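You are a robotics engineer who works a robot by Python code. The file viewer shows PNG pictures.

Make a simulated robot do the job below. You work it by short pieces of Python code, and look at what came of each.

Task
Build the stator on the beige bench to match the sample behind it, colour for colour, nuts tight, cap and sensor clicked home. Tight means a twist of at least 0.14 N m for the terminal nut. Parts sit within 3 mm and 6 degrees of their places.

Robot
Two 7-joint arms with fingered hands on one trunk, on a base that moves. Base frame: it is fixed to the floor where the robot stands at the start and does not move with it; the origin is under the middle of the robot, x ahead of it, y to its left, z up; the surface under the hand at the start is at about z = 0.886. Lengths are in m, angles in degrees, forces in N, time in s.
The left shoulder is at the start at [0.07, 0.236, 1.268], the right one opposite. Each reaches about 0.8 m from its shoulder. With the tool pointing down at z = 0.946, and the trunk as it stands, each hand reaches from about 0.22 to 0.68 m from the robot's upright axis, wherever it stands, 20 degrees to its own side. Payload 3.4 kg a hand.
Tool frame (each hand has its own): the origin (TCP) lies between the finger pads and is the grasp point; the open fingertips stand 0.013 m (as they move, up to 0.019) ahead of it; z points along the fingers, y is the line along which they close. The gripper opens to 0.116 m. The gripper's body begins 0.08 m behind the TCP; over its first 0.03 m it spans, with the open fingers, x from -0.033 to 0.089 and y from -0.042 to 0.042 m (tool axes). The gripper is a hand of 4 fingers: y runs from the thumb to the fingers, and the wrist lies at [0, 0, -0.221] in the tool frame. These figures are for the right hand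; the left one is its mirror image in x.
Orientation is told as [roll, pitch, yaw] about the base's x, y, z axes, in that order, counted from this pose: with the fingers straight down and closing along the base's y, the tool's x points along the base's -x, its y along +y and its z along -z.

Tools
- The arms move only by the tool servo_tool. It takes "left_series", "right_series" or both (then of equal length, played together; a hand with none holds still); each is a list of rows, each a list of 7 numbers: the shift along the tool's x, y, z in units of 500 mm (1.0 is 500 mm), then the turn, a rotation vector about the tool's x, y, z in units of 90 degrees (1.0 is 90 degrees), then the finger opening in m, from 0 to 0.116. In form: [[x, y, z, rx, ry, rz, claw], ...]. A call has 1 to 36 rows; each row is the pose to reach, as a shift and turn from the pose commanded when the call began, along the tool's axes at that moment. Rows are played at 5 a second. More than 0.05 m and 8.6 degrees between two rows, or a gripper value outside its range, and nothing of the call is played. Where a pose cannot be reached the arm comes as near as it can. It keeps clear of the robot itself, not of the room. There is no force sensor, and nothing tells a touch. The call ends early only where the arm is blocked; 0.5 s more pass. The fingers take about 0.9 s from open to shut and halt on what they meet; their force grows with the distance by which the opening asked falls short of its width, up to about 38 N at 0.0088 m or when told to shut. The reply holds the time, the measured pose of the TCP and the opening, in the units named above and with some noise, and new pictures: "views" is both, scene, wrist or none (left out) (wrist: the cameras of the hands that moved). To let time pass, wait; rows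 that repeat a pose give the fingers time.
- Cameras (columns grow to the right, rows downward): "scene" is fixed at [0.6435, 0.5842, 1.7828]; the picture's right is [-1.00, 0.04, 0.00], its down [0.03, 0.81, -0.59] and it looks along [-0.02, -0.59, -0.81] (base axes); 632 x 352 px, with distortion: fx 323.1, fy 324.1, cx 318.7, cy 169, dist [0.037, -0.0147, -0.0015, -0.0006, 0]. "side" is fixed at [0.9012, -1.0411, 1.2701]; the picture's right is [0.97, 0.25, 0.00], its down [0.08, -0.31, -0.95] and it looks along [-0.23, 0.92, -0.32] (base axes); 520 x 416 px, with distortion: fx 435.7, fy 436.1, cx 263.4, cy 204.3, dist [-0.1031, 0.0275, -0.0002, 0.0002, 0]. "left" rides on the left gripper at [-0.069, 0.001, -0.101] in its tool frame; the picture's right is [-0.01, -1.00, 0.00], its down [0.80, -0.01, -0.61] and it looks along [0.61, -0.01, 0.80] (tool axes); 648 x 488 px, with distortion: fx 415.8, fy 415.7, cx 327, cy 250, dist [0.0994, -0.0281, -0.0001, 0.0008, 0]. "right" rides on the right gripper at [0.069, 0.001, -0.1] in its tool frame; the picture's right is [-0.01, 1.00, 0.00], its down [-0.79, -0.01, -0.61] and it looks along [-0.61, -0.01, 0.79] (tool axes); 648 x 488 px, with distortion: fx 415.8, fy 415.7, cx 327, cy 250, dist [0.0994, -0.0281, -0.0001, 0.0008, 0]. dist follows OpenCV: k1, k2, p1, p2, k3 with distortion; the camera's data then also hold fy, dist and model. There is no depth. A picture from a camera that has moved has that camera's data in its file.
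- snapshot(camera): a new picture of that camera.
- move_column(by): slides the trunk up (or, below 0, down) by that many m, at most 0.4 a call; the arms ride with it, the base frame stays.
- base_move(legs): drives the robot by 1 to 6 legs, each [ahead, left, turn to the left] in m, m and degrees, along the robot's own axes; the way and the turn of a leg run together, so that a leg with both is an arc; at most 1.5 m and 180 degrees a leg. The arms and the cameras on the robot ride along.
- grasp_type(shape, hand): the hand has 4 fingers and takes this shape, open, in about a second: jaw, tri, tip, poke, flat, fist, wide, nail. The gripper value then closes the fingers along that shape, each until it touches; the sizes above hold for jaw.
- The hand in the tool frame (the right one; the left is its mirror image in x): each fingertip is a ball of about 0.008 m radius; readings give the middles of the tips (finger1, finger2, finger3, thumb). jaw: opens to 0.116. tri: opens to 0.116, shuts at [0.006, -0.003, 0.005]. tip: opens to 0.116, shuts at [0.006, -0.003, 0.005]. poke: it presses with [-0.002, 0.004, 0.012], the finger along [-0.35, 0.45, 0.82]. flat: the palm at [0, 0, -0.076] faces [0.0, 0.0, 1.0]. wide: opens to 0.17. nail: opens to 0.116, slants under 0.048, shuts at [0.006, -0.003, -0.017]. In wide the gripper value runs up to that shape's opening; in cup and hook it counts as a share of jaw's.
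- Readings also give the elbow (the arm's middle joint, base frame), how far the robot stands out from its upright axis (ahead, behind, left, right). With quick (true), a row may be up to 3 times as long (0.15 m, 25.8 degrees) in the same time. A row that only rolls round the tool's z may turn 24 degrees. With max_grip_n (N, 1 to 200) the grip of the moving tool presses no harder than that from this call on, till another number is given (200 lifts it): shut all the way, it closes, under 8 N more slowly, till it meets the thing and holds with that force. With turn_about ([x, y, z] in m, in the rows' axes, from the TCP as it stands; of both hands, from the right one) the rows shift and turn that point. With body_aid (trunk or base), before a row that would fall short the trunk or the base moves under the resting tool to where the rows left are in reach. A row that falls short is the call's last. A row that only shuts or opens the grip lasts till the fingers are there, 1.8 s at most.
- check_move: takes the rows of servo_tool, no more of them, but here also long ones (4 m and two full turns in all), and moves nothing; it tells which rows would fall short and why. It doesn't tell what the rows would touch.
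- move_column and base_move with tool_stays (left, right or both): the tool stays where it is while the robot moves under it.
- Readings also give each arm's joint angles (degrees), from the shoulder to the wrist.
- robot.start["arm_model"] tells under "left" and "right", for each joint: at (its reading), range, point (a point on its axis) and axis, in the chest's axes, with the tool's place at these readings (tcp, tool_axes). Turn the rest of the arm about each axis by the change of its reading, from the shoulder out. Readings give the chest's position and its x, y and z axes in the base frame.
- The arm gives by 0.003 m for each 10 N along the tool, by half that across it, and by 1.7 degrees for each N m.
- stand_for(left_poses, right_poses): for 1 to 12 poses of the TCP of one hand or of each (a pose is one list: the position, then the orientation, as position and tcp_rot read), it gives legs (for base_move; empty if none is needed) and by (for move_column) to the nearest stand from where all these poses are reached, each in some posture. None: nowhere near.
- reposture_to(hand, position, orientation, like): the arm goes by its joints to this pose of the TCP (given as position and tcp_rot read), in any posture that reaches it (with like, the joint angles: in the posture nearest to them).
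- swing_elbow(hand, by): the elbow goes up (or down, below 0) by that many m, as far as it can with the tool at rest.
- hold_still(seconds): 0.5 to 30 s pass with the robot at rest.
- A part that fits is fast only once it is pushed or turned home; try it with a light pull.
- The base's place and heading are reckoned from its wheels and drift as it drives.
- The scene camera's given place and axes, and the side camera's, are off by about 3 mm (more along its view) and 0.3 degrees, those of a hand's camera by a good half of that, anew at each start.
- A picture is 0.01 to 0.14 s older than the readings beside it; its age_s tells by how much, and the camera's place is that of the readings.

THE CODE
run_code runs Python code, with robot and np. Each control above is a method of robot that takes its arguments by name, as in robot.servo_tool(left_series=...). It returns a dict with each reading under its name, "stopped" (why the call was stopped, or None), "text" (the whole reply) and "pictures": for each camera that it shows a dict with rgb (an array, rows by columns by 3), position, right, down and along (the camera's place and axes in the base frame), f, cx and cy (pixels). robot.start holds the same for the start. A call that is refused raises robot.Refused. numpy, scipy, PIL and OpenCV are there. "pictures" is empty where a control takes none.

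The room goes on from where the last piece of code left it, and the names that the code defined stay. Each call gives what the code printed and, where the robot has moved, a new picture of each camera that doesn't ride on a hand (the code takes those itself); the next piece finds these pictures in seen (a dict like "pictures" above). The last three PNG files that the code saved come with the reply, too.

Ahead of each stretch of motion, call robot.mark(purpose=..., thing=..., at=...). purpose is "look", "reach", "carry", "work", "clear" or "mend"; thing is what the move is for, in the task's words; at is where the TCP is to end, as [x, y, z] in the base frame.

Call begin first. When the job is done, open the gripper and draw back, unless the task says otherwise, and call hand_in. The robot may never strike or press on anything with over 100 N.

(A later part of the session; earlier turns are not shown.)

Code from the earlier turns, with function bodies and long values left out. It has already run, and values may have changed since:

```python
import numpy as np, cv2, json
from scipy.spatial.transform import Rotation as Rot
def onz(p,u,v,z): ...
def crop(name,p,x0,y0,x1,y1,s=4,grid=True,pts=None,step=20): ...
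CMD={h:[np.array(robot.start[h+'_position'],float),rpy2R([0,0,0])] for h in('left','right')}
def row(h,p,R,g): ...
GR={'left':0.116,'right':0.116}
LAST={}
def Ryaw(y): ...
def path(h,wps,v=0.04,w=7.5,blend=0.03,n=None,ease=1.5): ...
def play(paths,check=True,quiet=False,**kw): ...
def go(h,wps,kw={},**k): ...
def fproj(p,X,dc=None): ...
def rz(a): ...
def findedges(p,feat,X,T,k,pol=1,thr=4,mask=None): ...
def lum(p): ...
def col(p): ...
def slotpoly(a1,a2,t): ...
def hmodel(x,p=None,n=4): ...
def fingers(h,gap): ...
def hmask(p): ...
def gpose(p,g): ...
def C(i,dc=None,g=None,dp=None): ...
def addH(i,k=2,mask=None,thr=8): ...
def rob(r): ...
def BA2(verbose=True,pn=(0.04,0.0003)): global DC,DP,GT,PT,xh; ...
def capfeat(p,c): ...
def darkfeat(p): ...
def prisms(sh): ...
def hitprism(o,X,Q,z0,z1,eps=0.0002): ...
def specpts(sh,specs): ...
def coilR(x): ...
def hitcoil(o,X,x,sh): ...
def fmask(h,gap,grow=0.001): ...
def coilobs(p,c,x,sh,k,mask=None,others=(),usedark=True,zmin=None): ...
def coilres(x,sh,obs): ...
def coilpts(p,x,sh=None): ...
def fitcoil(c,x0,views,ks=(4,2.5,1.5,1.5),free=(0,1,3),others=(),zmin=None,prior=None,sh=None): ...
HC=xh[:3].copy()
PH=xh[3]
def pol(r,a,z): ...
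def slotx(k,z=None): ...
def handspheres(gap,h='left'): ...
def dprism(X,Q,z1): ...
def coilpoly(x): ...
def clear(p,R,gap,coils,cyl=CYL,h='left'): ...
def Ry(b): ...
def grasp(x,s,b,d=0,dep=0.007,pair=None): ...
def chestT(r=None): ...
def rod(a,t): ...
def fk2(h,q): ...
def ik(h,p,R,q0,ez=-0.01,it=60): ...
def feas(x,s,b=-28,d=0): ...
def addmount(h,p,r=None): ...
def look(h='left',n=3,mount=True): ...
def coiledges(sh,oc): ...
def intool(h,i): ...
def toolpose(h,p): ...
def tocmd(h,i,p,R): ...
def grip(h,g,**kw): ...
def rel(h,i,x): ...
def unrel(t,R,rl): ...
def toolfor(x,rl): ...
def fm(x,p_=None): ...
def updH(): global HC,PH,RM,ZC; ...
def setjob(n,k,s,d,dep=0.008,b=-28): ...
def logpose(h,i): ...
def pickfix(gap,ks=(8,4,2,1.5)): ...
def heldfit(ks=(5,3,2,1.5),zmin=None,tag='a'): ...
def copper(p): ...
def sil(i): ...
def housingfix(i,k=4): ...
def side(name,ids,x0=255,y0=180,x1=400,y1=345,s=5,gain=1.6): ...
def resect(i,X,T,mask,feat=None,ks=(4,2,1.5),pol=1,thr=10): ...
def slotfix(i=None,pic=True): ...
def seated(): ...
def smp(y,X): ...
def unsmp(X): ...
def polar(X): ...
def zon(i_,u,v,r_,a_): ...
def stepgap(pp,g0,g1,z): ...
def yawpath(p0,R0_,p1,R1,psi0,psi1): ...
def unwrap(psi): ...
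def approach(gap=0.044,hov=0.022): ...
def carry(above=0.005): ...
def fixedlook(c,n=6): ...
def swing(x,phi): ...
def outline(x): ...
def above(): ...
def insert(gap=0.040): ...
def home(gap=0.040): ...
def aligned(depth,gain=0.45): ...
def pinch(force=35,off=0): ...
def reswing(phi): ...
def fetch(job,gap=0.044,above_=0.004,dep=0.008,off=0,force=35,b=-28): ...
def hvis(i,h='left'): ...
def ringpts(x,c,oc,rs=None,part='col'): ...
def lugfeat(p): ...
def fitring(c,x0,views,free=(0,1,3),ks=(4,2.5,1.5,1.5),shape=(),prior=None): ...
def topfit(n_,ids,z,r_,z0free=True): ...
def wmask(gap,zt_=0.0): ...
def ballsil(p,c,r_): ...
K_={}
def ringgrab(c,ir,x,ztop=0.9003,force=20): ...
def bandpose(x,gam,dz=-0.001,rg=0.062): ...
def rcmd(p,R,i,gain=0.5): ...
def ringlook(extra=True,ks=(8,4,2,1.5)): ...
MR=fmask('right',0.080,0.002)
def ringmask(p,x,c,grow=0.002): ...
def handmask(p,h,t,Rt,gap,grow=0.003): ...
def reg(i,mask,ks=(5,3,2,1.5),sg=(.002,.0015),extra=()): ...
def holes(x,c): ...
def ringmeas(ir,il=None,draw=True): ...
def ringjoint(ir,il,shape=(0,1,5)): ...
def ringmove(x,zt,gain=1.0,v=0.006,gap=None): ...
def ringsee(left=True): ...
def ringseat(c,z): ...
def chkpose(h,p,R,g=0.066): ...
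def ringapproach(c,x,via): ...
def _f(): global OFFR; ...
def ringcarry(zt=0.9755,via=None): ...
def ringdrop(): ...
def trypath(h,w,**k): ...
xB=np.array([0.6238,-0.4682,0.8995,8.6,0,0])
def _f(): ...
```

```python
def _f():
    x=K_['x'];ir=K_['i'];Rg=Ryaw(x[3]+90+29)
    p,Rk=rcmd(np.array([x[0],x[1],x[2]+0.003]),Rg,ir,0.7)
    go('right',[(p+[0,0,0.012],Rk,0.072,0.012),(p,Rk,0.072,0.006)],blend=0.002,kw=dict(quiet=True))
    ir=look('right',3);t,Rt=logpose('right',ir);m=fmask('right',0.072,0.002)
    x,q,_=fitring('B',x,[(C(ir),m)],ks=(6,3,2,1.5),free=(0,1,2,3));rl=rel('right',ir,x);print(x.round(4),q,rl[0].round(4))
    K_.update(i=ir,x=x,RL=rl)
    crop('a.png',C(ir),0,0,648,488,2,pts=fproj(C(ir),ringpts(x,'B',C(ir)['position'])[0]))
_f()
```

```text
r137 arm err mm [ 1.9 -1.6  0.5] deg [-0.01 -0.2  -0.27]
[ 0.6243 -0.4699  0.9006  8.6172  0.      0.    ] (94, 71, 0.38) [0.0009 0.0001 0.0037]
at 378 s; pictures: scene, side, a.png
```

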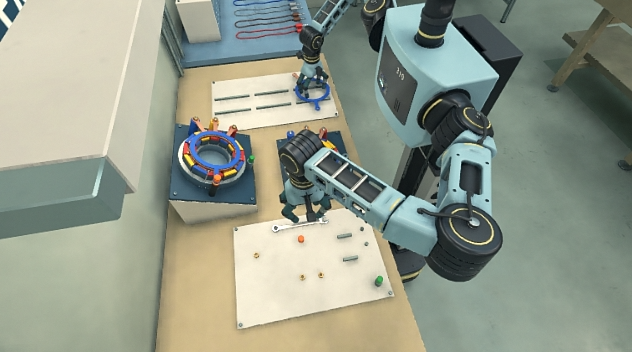

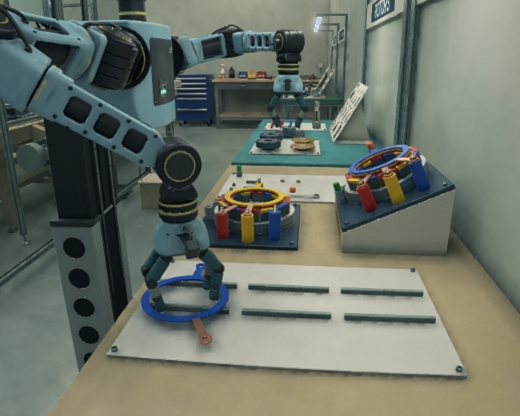

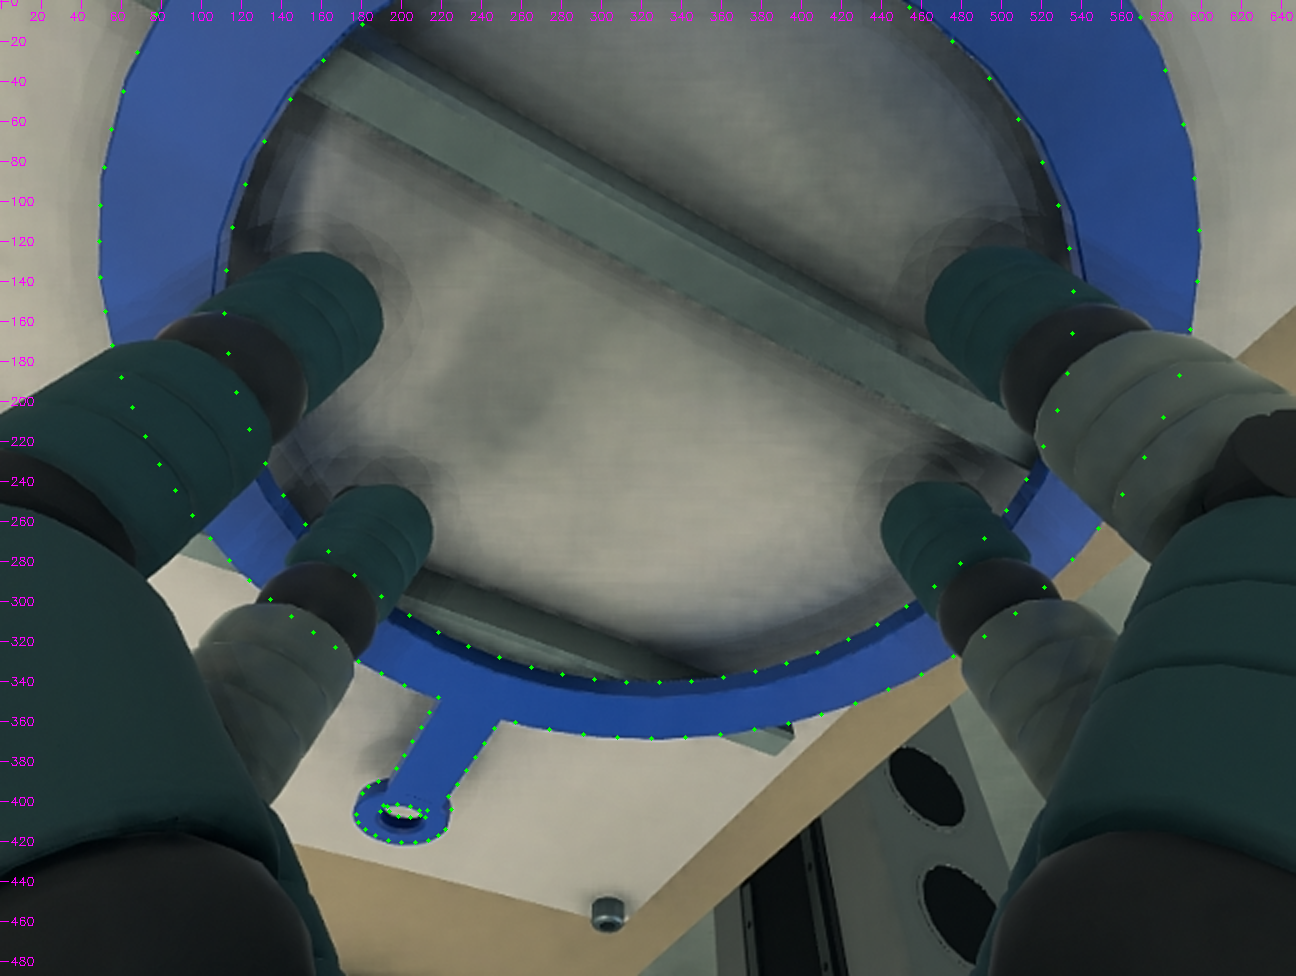

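```python
def _f():
    pc=CMD['right'][0]-[0,0,0.0007];Rk=CMD['right'][1].copy()
    play({'right':[(pc,Rk,g) for g in(0.078,0.084,0.088,0.088)]},quiet=True)
    ir=look('right',3);t,Rt=logpose('right',ir)
    x,q,_=fitring('B',K_['x'],[(C(ir),MR)],ks=(6,3,2,1.5),free=range(6));rl=rel('right',ir,x);print(x.round(4),q,rl[0].round(4));K_.update(i=ir,x=x,RL=rl)
    assert 0.001<rl[0][2]<0.0045
    robot.mark(purpose='carry',thing='blue ring',at=[HC[0],HC[1],0.962])
    p,Rt=toolfor(np.array([HC[0],HC[1],0.9765,PH,0,0]),rl);p=p-OFFR[:3];Rk=Rot.from_rotvec(-OFFR[3:]).as_matrix()@Rt;p0,Rs=CMD['right']
    w=[(p0+[0,0,0.012],Rs,None,0.008),(p0+[0.003,0,0.035],Rs,None,0.02),([0.70,-0.42,0.992],Rk,None,0.03),([0.705,-0.22,0.998],Rk,None,0.035),([p[0],p[1],0.998],Rk,None,0.035),(p,Rk,None,0.012)]
    go('right',w,blend=0.04,ease=2,kw=dict(quiet=True))
_f()
xr_=ringsee()
```

```text
r138 arm err mm [ 2.7 -0.2  0.4] deg [ 0.01  0.   -0.38]
[ 0.6253 -0.4687  0.9002  8.6067  0.0085 -0.0014] (95, 81, 0.25) [0.0012 0.0001 0.0033]
r139 arm err mm [ 3.6 -1.  -1.6] deg [-0.1  -0.21 -0.34]
in hand [ 0.0016 -0.0011  0.0032] (89, 69, 0.3) raw [ 0.6376 -0.0814  0.9764  9.2165  0.0019  0.0026]
right [ 0.9 -1.4  0.9 -0.8  2.6  1.6] (179, 92, 0.66) 
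 ring [ 0.6365 -0.0785  0.9767  9.1251  0.0015  0.0016] eye,lug off [0.4 0.4 6.9] [2.2 1.2 8.1]
left [-0.2 -0.4 -3.   0.7 -1.1 -0.2] (150, 83, 0.62) (53, 37, 0.37) 
 ring [ 0.6368 -0.0788  0.9764  9.4754 -0.0073  0.0051] eye,lug off [-0.  -0.   5.7] [3.2 1.4 8.4]
joint [ 0.6366 -0.0784  0.9767  9.1904 -0.0001  0.004 ] (146, 107, 0.36) [0.072  0.059  0.0096 0.0048 0.006  0.003  0.112  0.124  0.0095 0.0044] [0.3 0.5 6.7] [2.4 1.4 8.1]
at 386 s; pictures: scene, side, a.png, b.png
```

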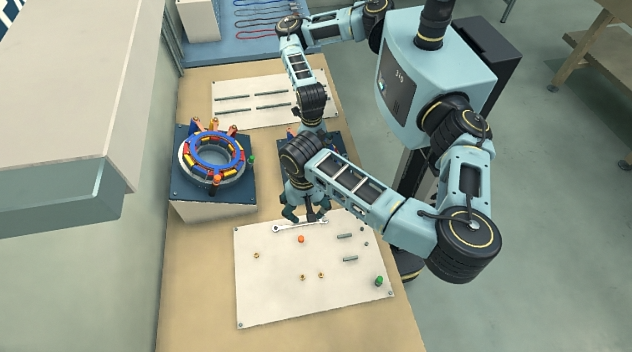

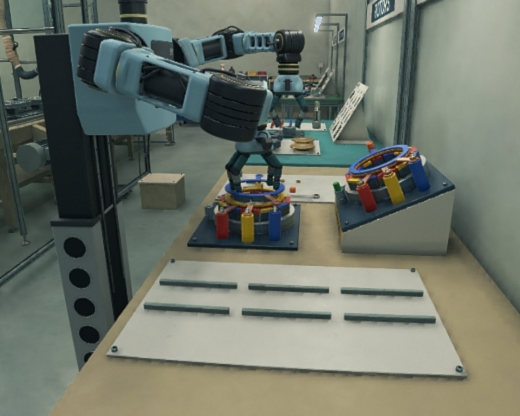

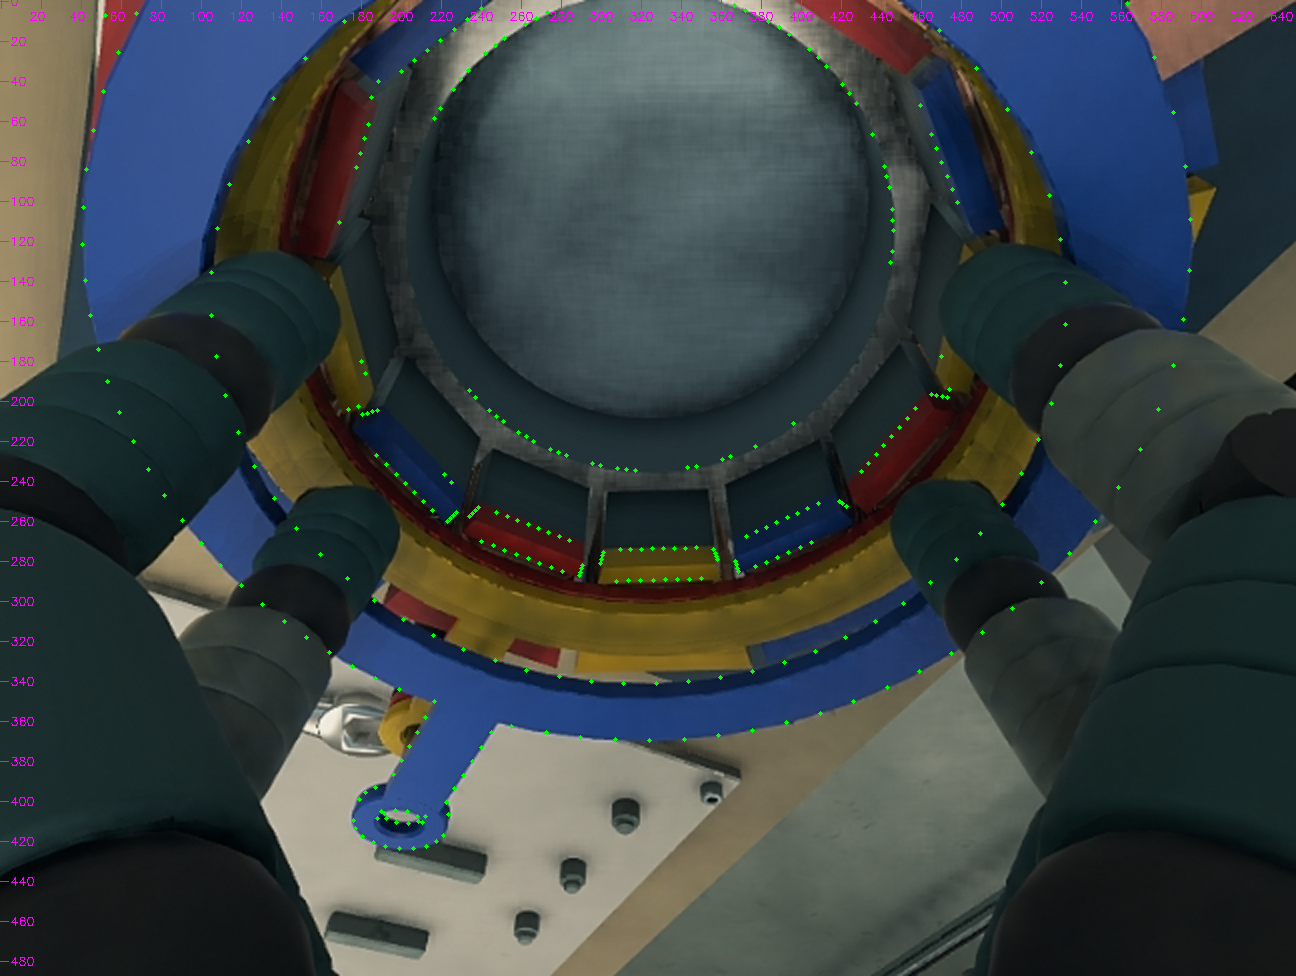

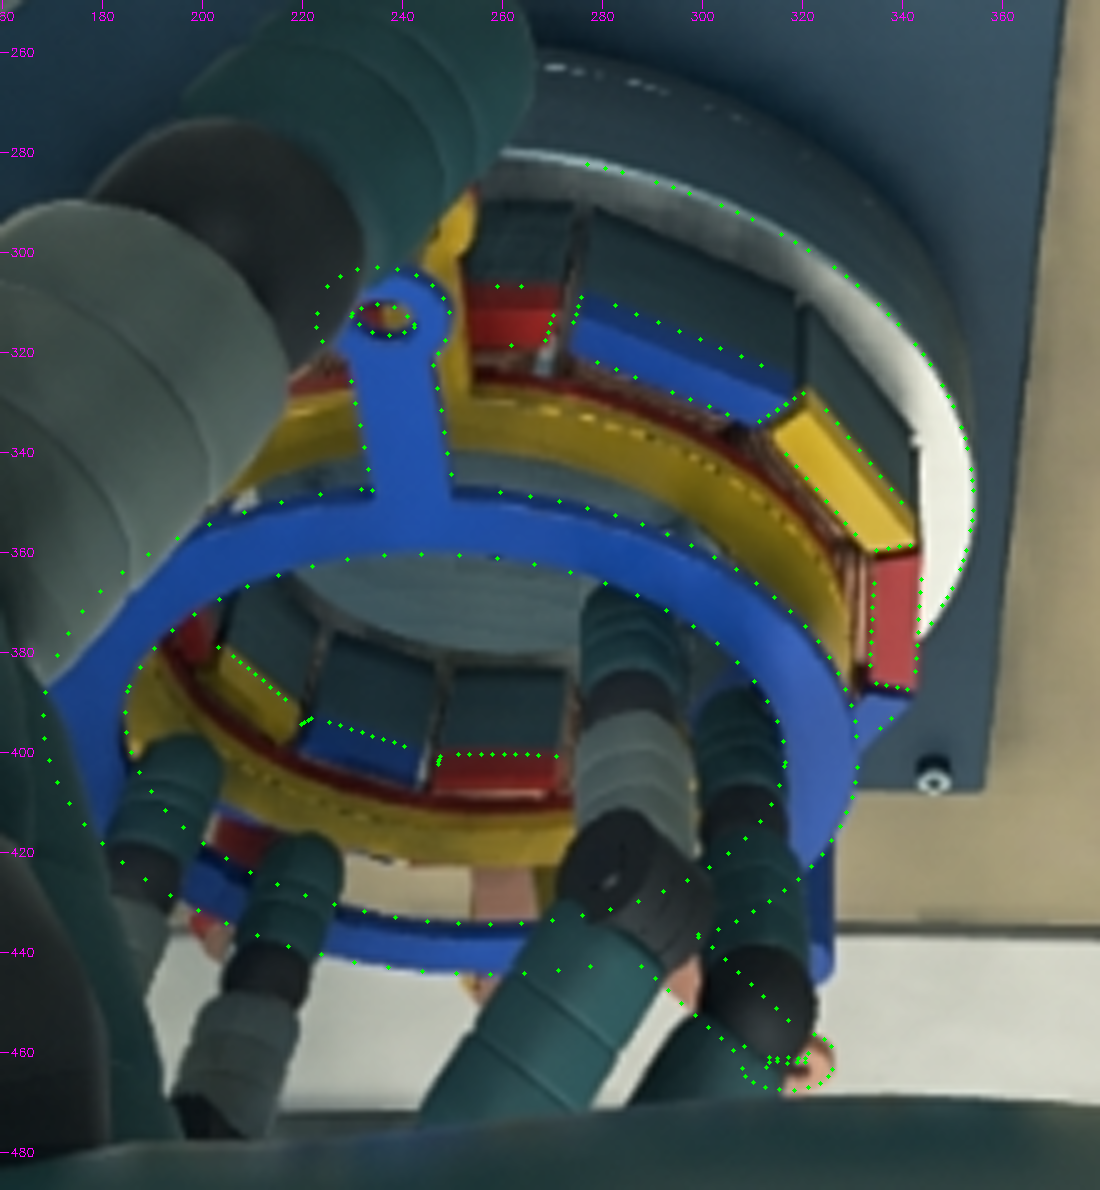

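```python
xa_=xr_.copy();xa_[4:]*=0.6
ringmove(xa_,0.9735,gain=0.8,v=0.004)
xr_=ringsee()
iD=fixedlook('side',6);crop('c.png',C(iD),200,160,300,240,10)
```

```text
r141 arm err mm [ 2.  -1.2 -1.4] deg [-0.18 -0.12 -0.4 ]
in hand [ 0.0016 -0.0011  0.0033] (89, 71, 0.3) raw [ 0.6348 -0.0821  0.9734  8.6888  0.0016  0.0053]
right [-0.7 -1.3  0.4 -1.3  2.   0.7] (180, 106, 0.56) 
 ring [ 0.6348 -0.0795  0.9741  8.6228  0.0026  0.0051] eye,lug off [-0.4 -0.5  4.5] [-0.4 -0.5  5.1]
left [-0.1 -0.5 -2.9  0.7 -0.9 -0. ] (151, 86, 0.59) (53, 33, 0.4) 
 ring [ 0.635  -0.0798  0.9745  8.924  -0.007   0.0067] eye,lug off [-0.8 -0.8  3.8] [ 0.4 -0.3  6.3]
joint [ 0.6348 -0.0795  0.9742  8.6337  0.0006  0.0041] (142, 97, 0.44) [0.072  0.059  0.0096 0.0048 0.006  0.003  0.112  0.124  0.0095 0.0044] [-0.4 -0.4  4.4] [-0.4 -0.4  5.5]
at 387 s; pictures: scene, side, a.png, b.png, c.png
```

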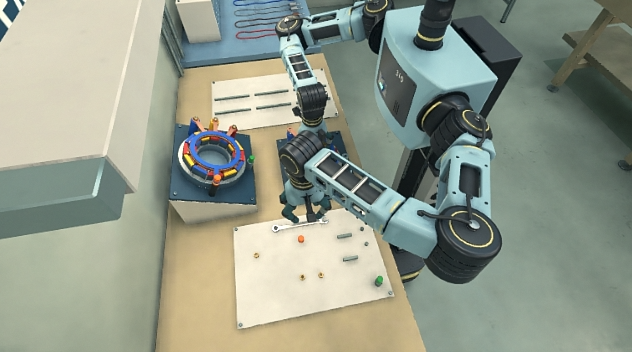

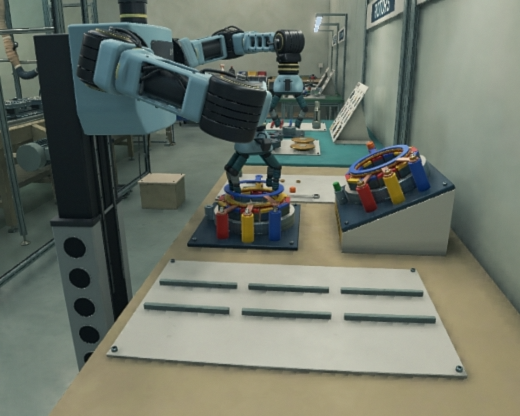

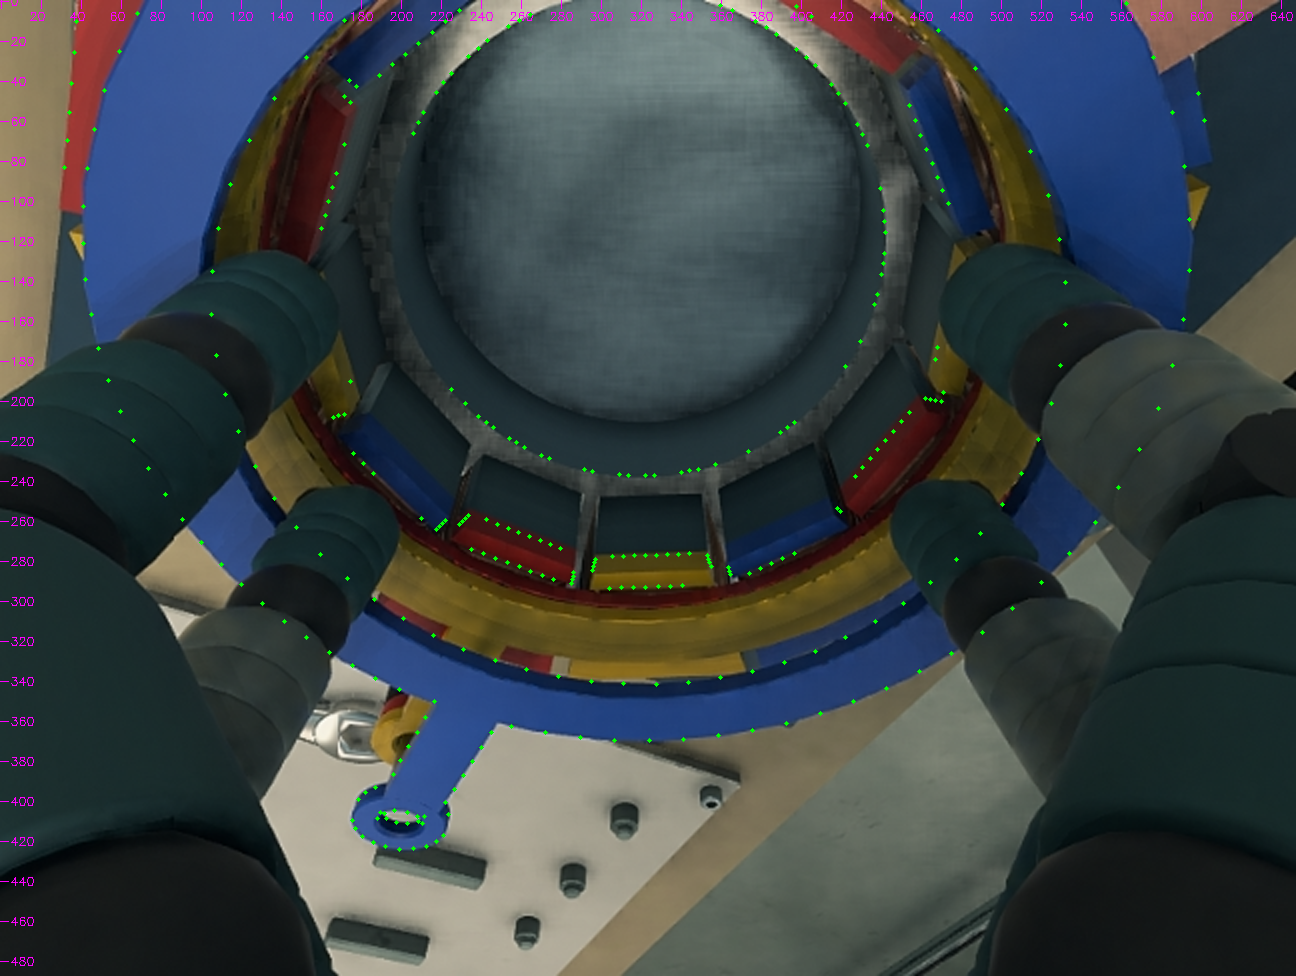

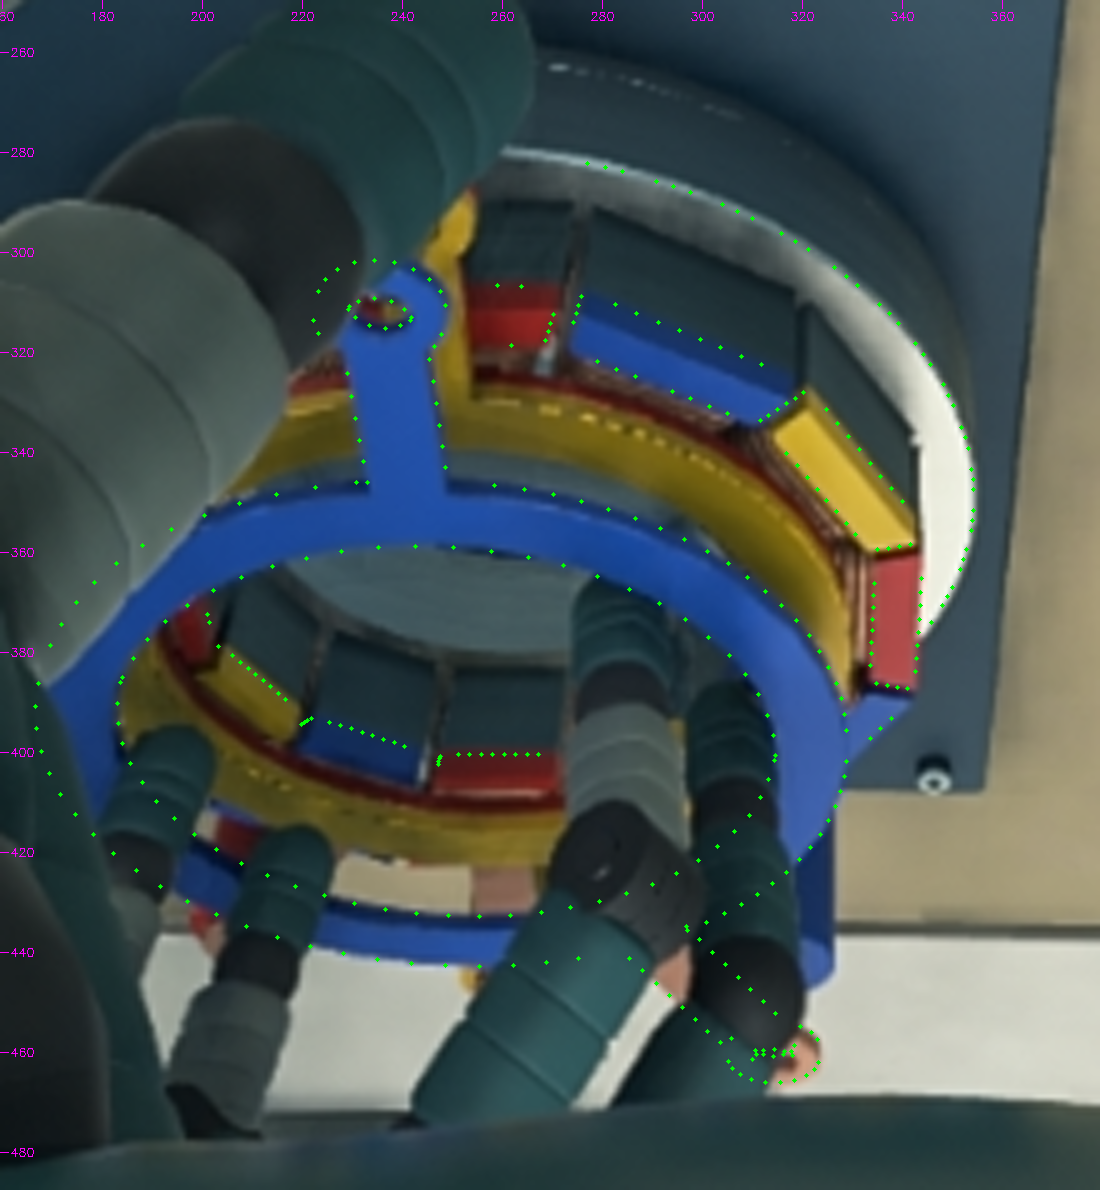

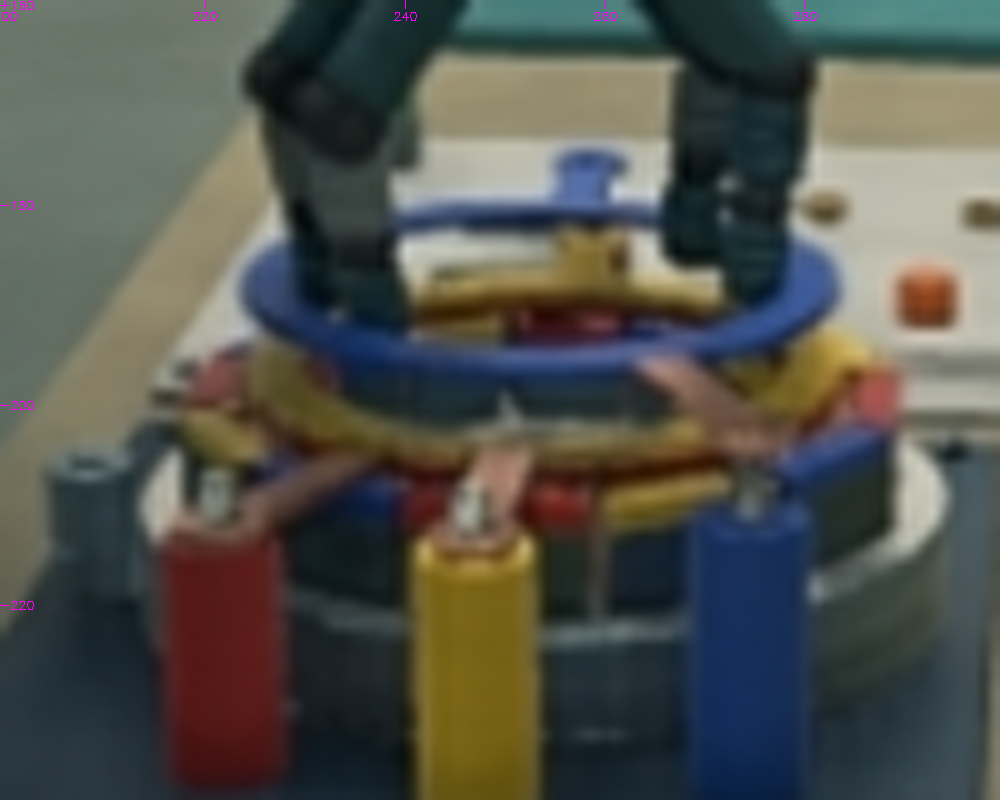

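```python
xa_=xr_.copy();xa_[4:]*=0.6;xa_[0]-=0.0003;xa_[3]+=0.1
ringmove(xa_,0.9660,gain=0.8,v=0.003)
xr_=ringsee()
iD=fixedlook('side',6);crop('c.png',C(iD),200,160,300,240,10)
```

```text
r144 arm err mm [ 2.5 -0.7 -2.5] deg [-0.09 -0.02 -0.34]
in hand [ 0.0015 -0.0012  0.0032] (85, 72, 0.23) raw [ 0.6359 -0.0812  0.9642  8.6517  0.0028  0.0039]
right [-0.1 -2.1 -1.1 -0.4  1.6  1.5] (177, 86, 0.71) 
 ring [ 0.6351 -0.0791  0.9639  8.6291  0.0043  0.002 ] eye,lug off [-0.1 -0.1 -5.6] [-0. -0. -5.]
left [-0.1 -0.7 -3.   0.8 -1.  -0.1] (154, 87, 0.6) (44, 40, 0.3) 
 ring [ 0.6352 -0.0795  0.964   8.6989 -0.0041  0.0076] eye,lug off [-0.2 -0.4 -6.3] [ 0.1 -0.3 -4.5]
joint [ 0.6351 -0.0791  0.964   8.6563  0.0025  0.0028] (134, 107, 0.26) [0.072  0.059  0.0096 0.0048 0.006  0.003  0.112  0.124  0.0095 0.0044] [-0.1 -0.  -5.7] [ 0.   0.1 -4.8]
at 391 s; pictures: scene, side, a.png, b.png, c.png
```

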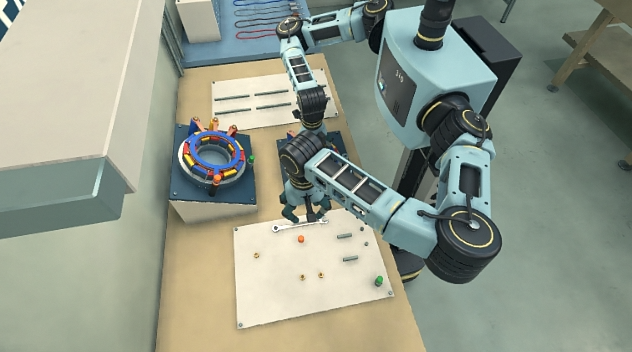

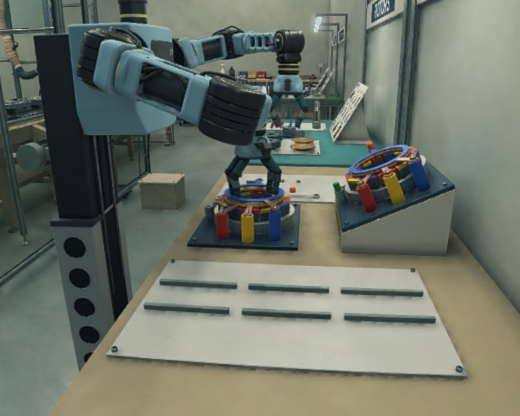

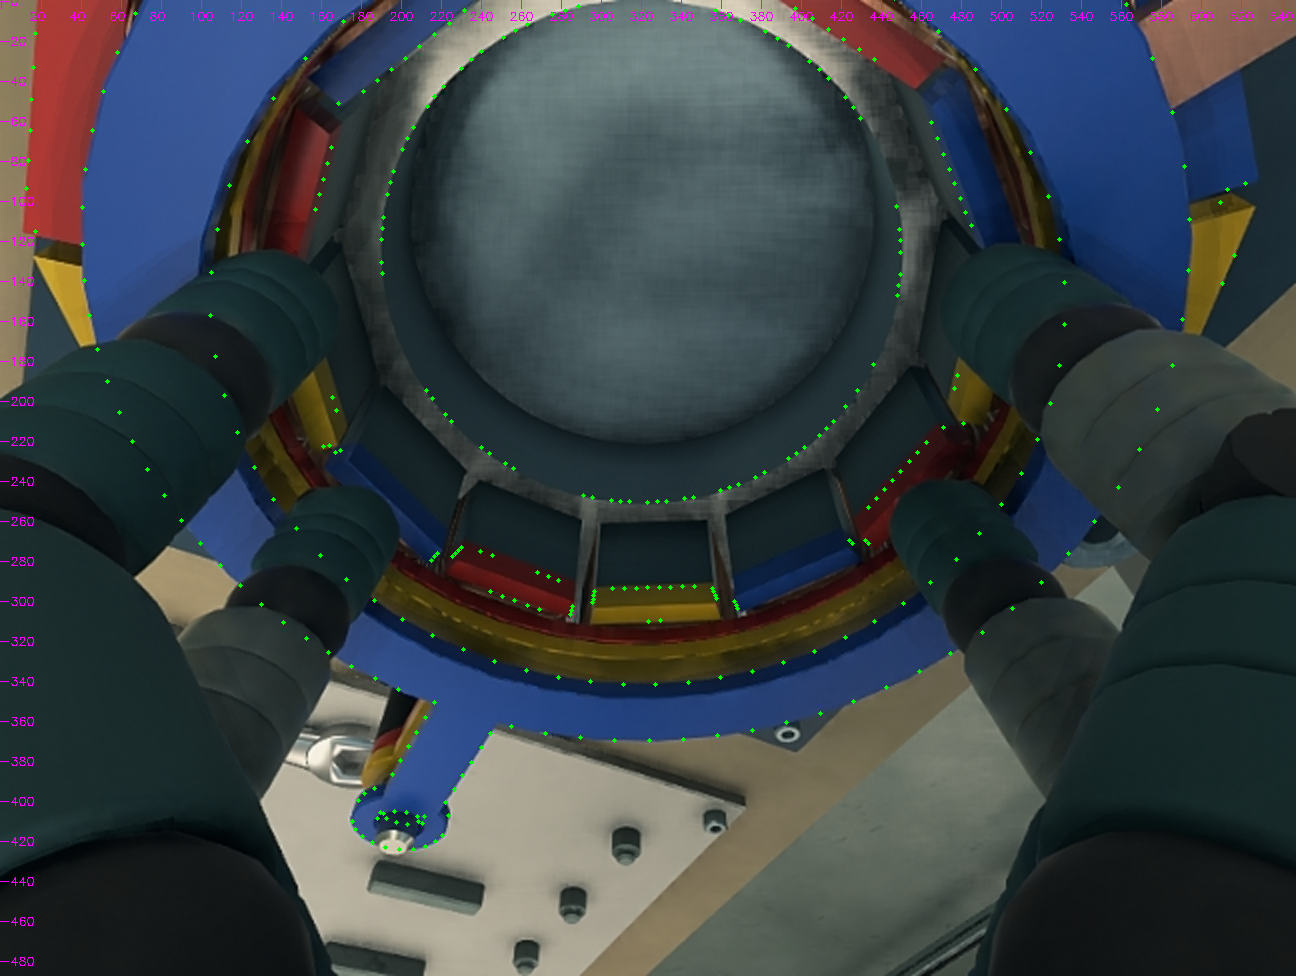

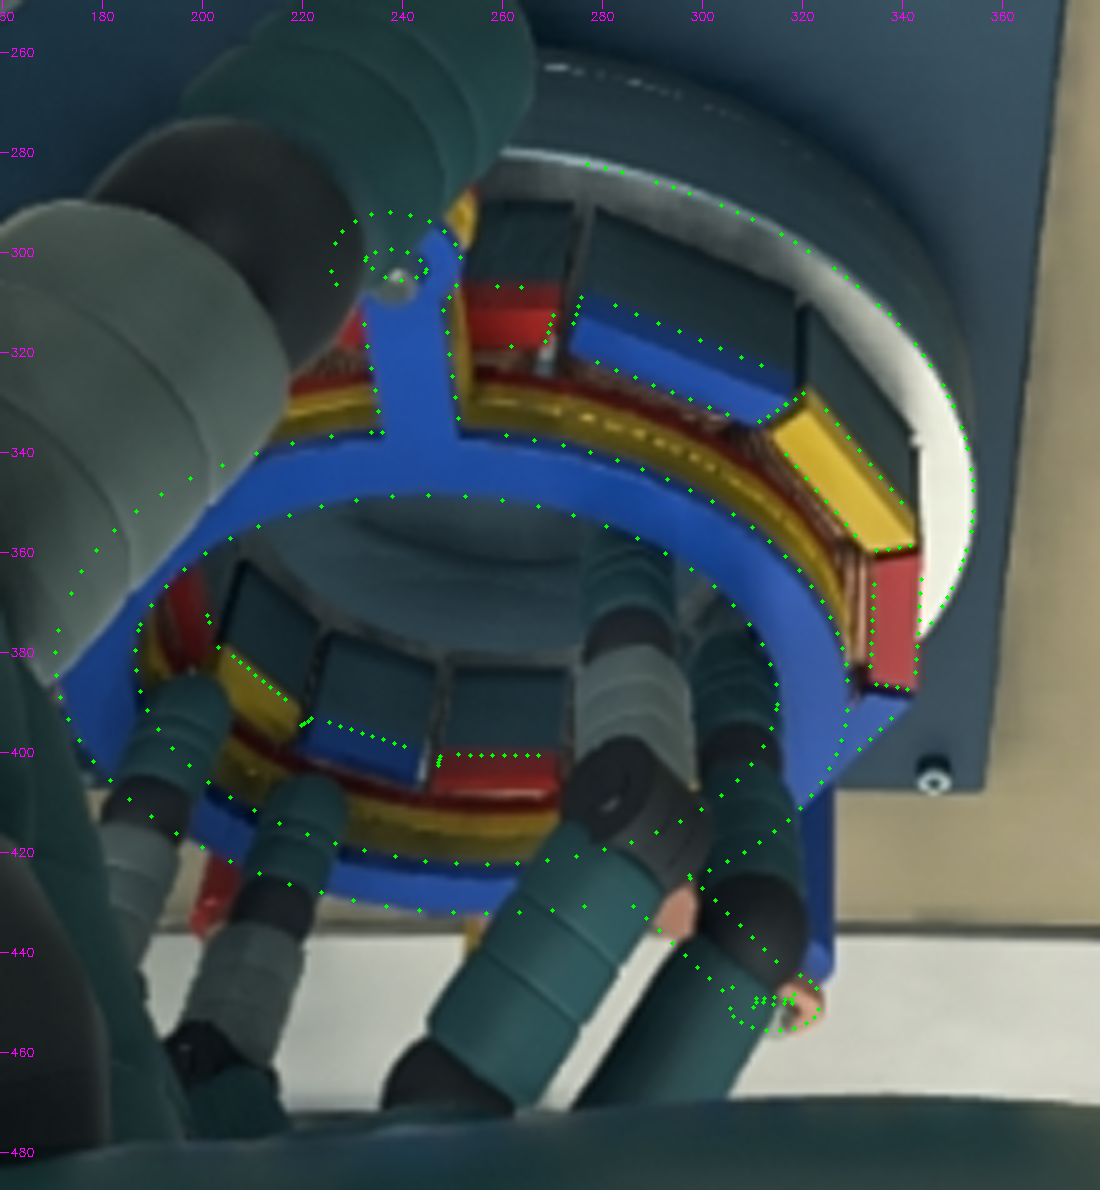

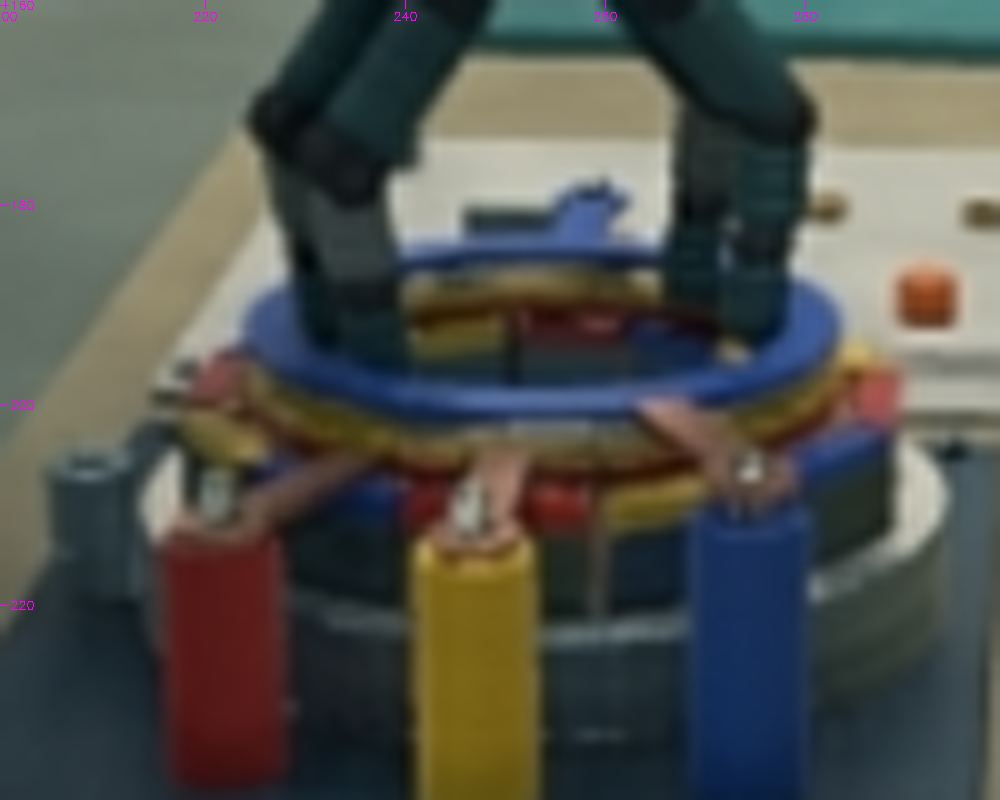

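```python
xa_=xr_.copy();xa_[4:]=0
ringmove(xa_,0.9592,gain=0.3,v=0.003)
ringdrop();xs_=ringseat('B',0.9585)
```

```text
[ 0.5 -1.6  0.  -0.6  1.6  1.6] (186, 113, 0.59) [-0.1 -0.8 -2.5  0.8 -1.   0.2] (169, 107, 0.56) 
seated [ 0.6355 -0.0792  0.9585  8.6588  0.0049 -0.0029] (142, 113, 0.37) [  0.2  -0.2 -11. ] [  0.4  -0.1 -10.1]
at 396 s; pictures: scene, side, a.png, b.png, c.png
```

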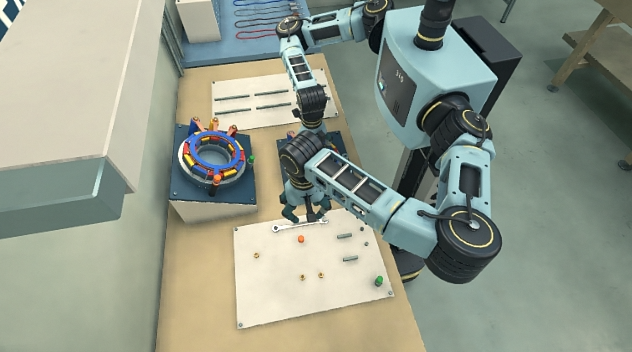

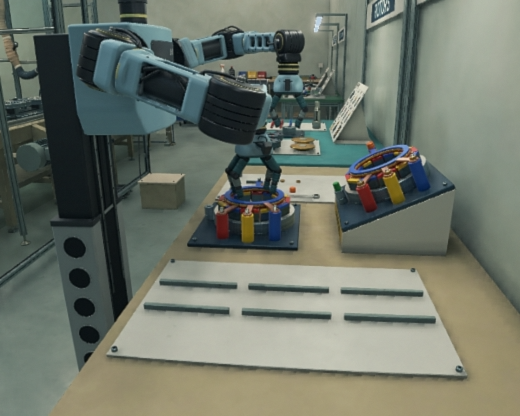

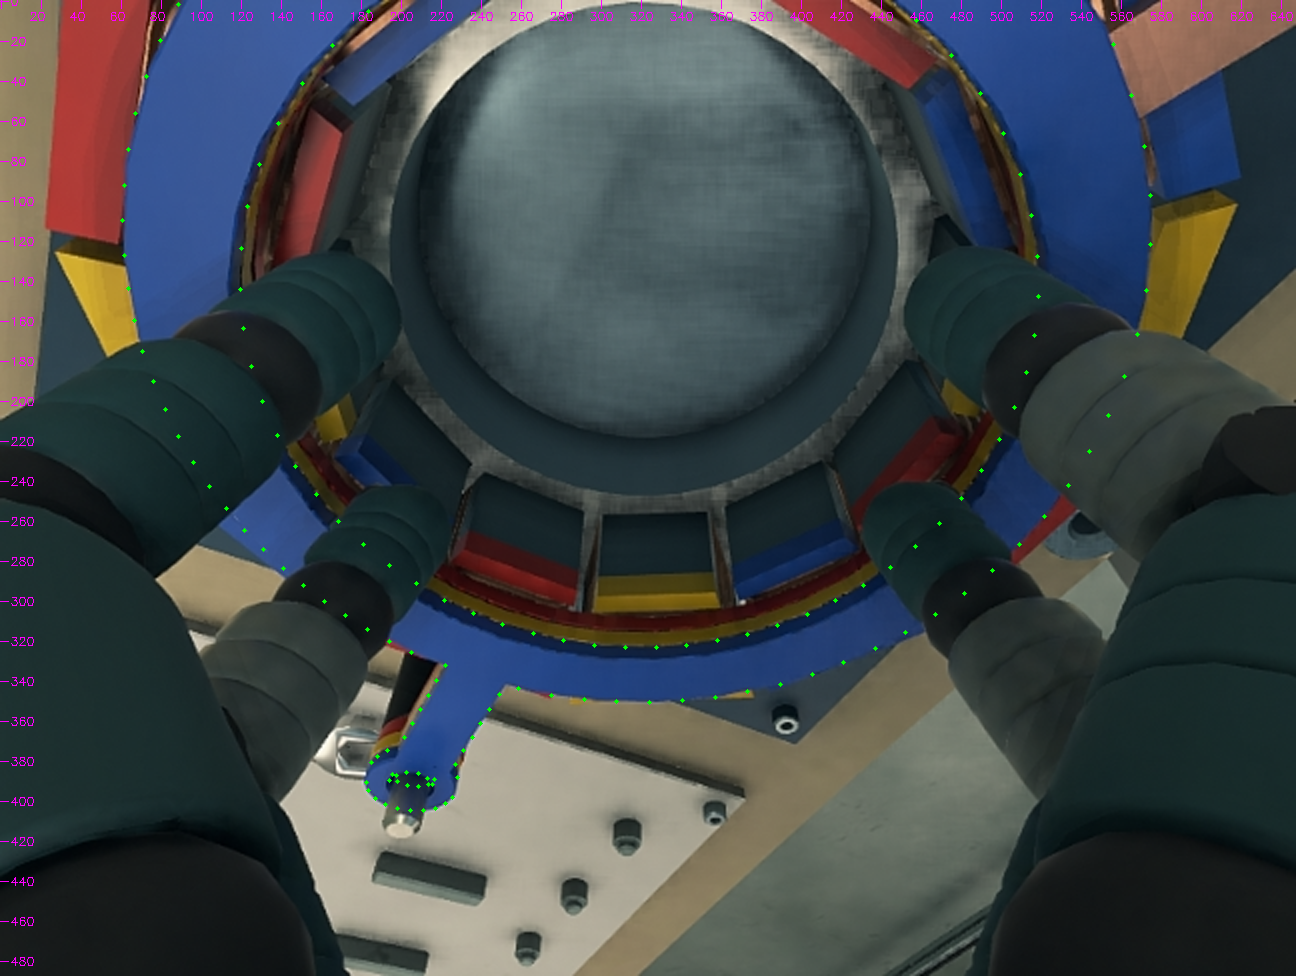

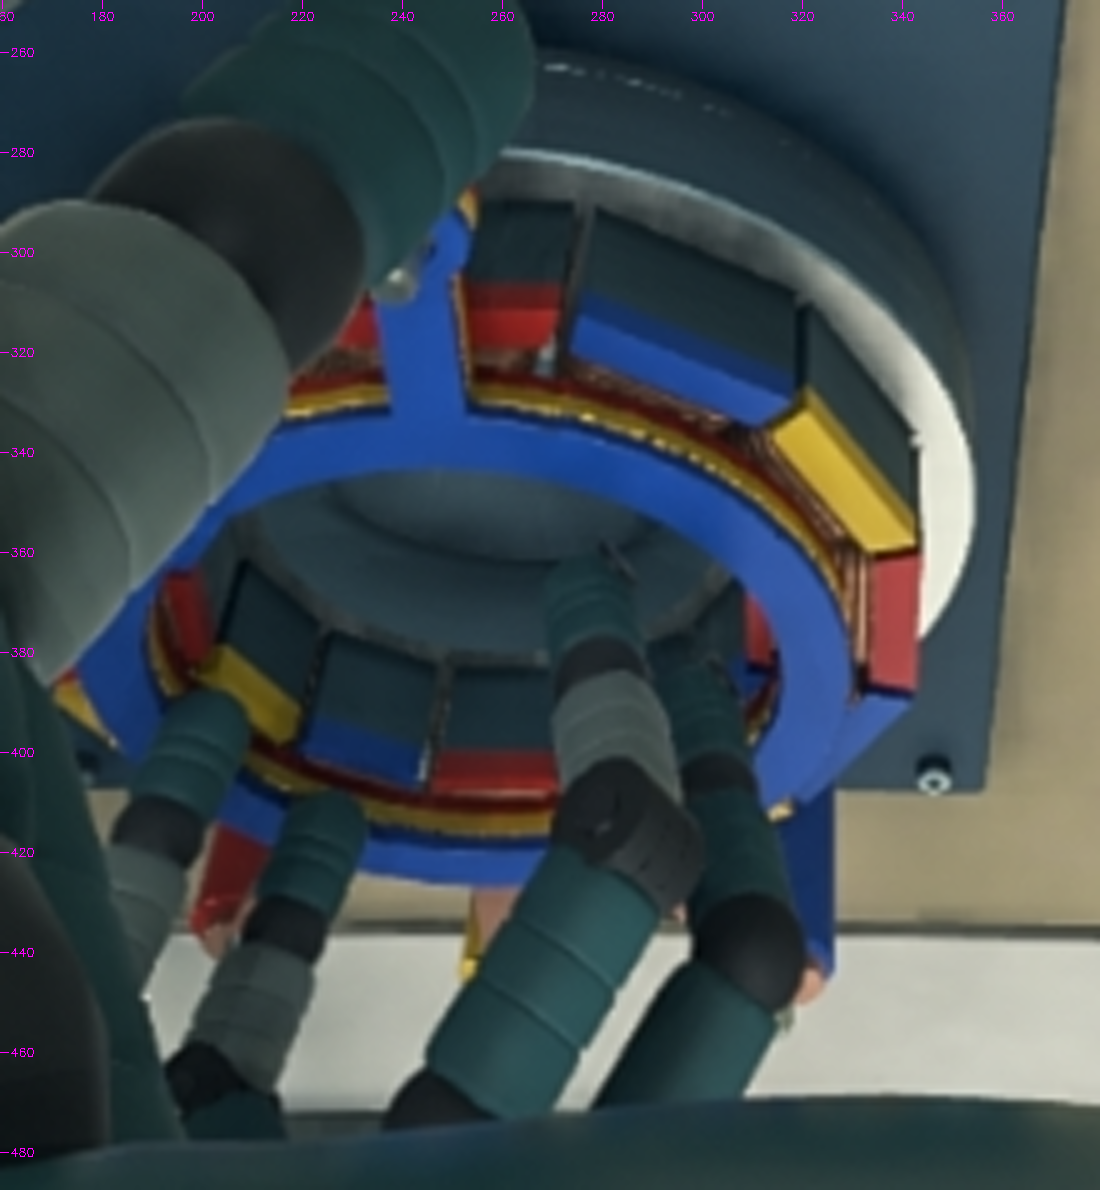

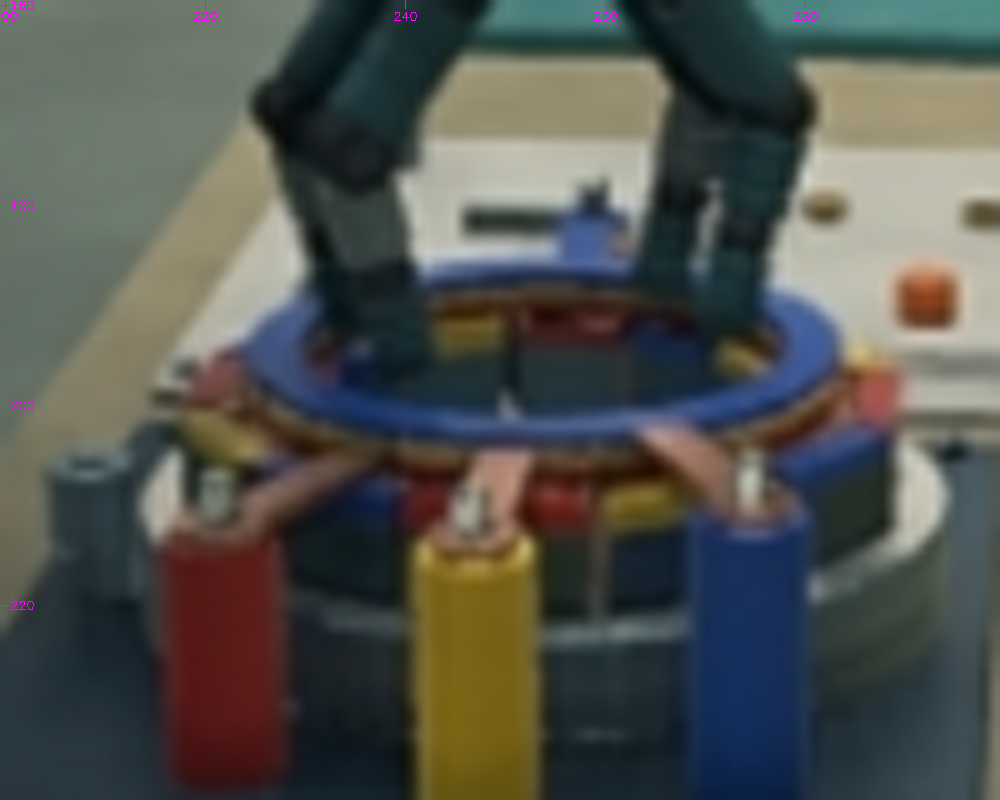

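```python
def both(wl,wr,kl={},kr={},**kw):
    a=path('left',wl,**kl);b=path('right',wr,**kr);n_=max(len(a),len(b))
    a=a+[a[-1]]*(n_-len(a));b=b+[b[-1]]*(n_-len(b));return a,b
NUT={'n1':np.array([0.8085,0.2277,0.8915]),'n2':np.array([0.6777,0.2967,0.8915]),'n3':np.array([0.6269,0.2925,0.8915])}
def _f():
    p0,Rs=CMD['right'];Rp=Ryaw(99)@Ry(-28)
    wr=[([p0[0],p0[1],1.005],Rs,0.066,0.02),([0.672,-0.25,1.012],Ryaw(105)@Ry(-18),0.08,0.04),([0.677,-0.355,0.975],Rp,0.10,0.035)]
    Rl=Ryaw(99)@Ry(-5);pl=NUT['n2']+[0,0,0.04]-Rl@[0.019,0,0.0]
    wl=[(pl+[0,-0.01,0.06],Rl,0.05,0.035),(pl,Rl,0.023,0.02)]
    a,b=both(wl,wr,dict(blend=0.04),dict(blend=0.04))
    c=robot.check_move(left_series=[row('left',*x) for x in a],right_series=[row('right',*x) for x in b]);print(len(a),c['text'])
    if 'every row is in reach' not in c['text']: return
    robot.mark(purpose='reach',thing='terminal nut',at=list(NUT['n2']))
    r=robot.grasp_type(shape='nail',hand='left');print(r['left_finger_gap'],r['left_fingertips']);GR['left']=0.116
    a,b=both(wl,wr,dict(blend=0.04),dict(blend=0.04))
    r=play({'left':a,'right':b},quiet=True);print(r['left_position'],r['left_finger_gap'],r['left_fingertips'],r['left_joint angles'],r['right_joint angles'])
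    il=look('left',4);ir=look('right',4);logpose('left',il);K_['il']=il;K_['i']=ir
    crop('a.png',C(il),0,0,648,488,2);crop('b.png',C(ir),150,200,500,440,4)
_f()
```

```text
11 every row is in reach
left fingertips at the last pose, as now bent (base frame): [[0.644, 0.329, 0.93], [0.649, 0.292, 0.927], [0.705, 0.301, 0.927], [0.699, 0.338, 0.93]]
right fingertips at the last pose, as now bent (base frame): [[0.64, -0.376, 0.961], [0.635, -0.342, 0.978], [0.715, -0.33, 0.979], [0.721, -0.363, 0.961]]
0.116 [[-0.0192, 0.0648, 0.0055], [0.0189, 0.0654, 0.0052], [0.0183, -0.0648, 0.0044], [-0.0189, -0.0662, 0.0053]]
[0.6779, 0.314, 0.9346] 0.0225 [[-0.0193, 0.0188, -0.0168], [0.0198, 0.0189, -0.0172], [0.0192, -0.0201, -0.0175], [-0.0194, -0.0192, -0.0176]] [94.6, 63.9, -116.5, 103.2, -97.4, 70.6, 37.4] [61.2, 104.4, -85.3, 125.9, -69.1, 57.0, 12.8]
l150 arm err mm [ 1.3 -1.5 -0.4] deg [-0.19 -0.03 -0.15]
at 400 s; pictures: scene, side, a.png, b.png
```

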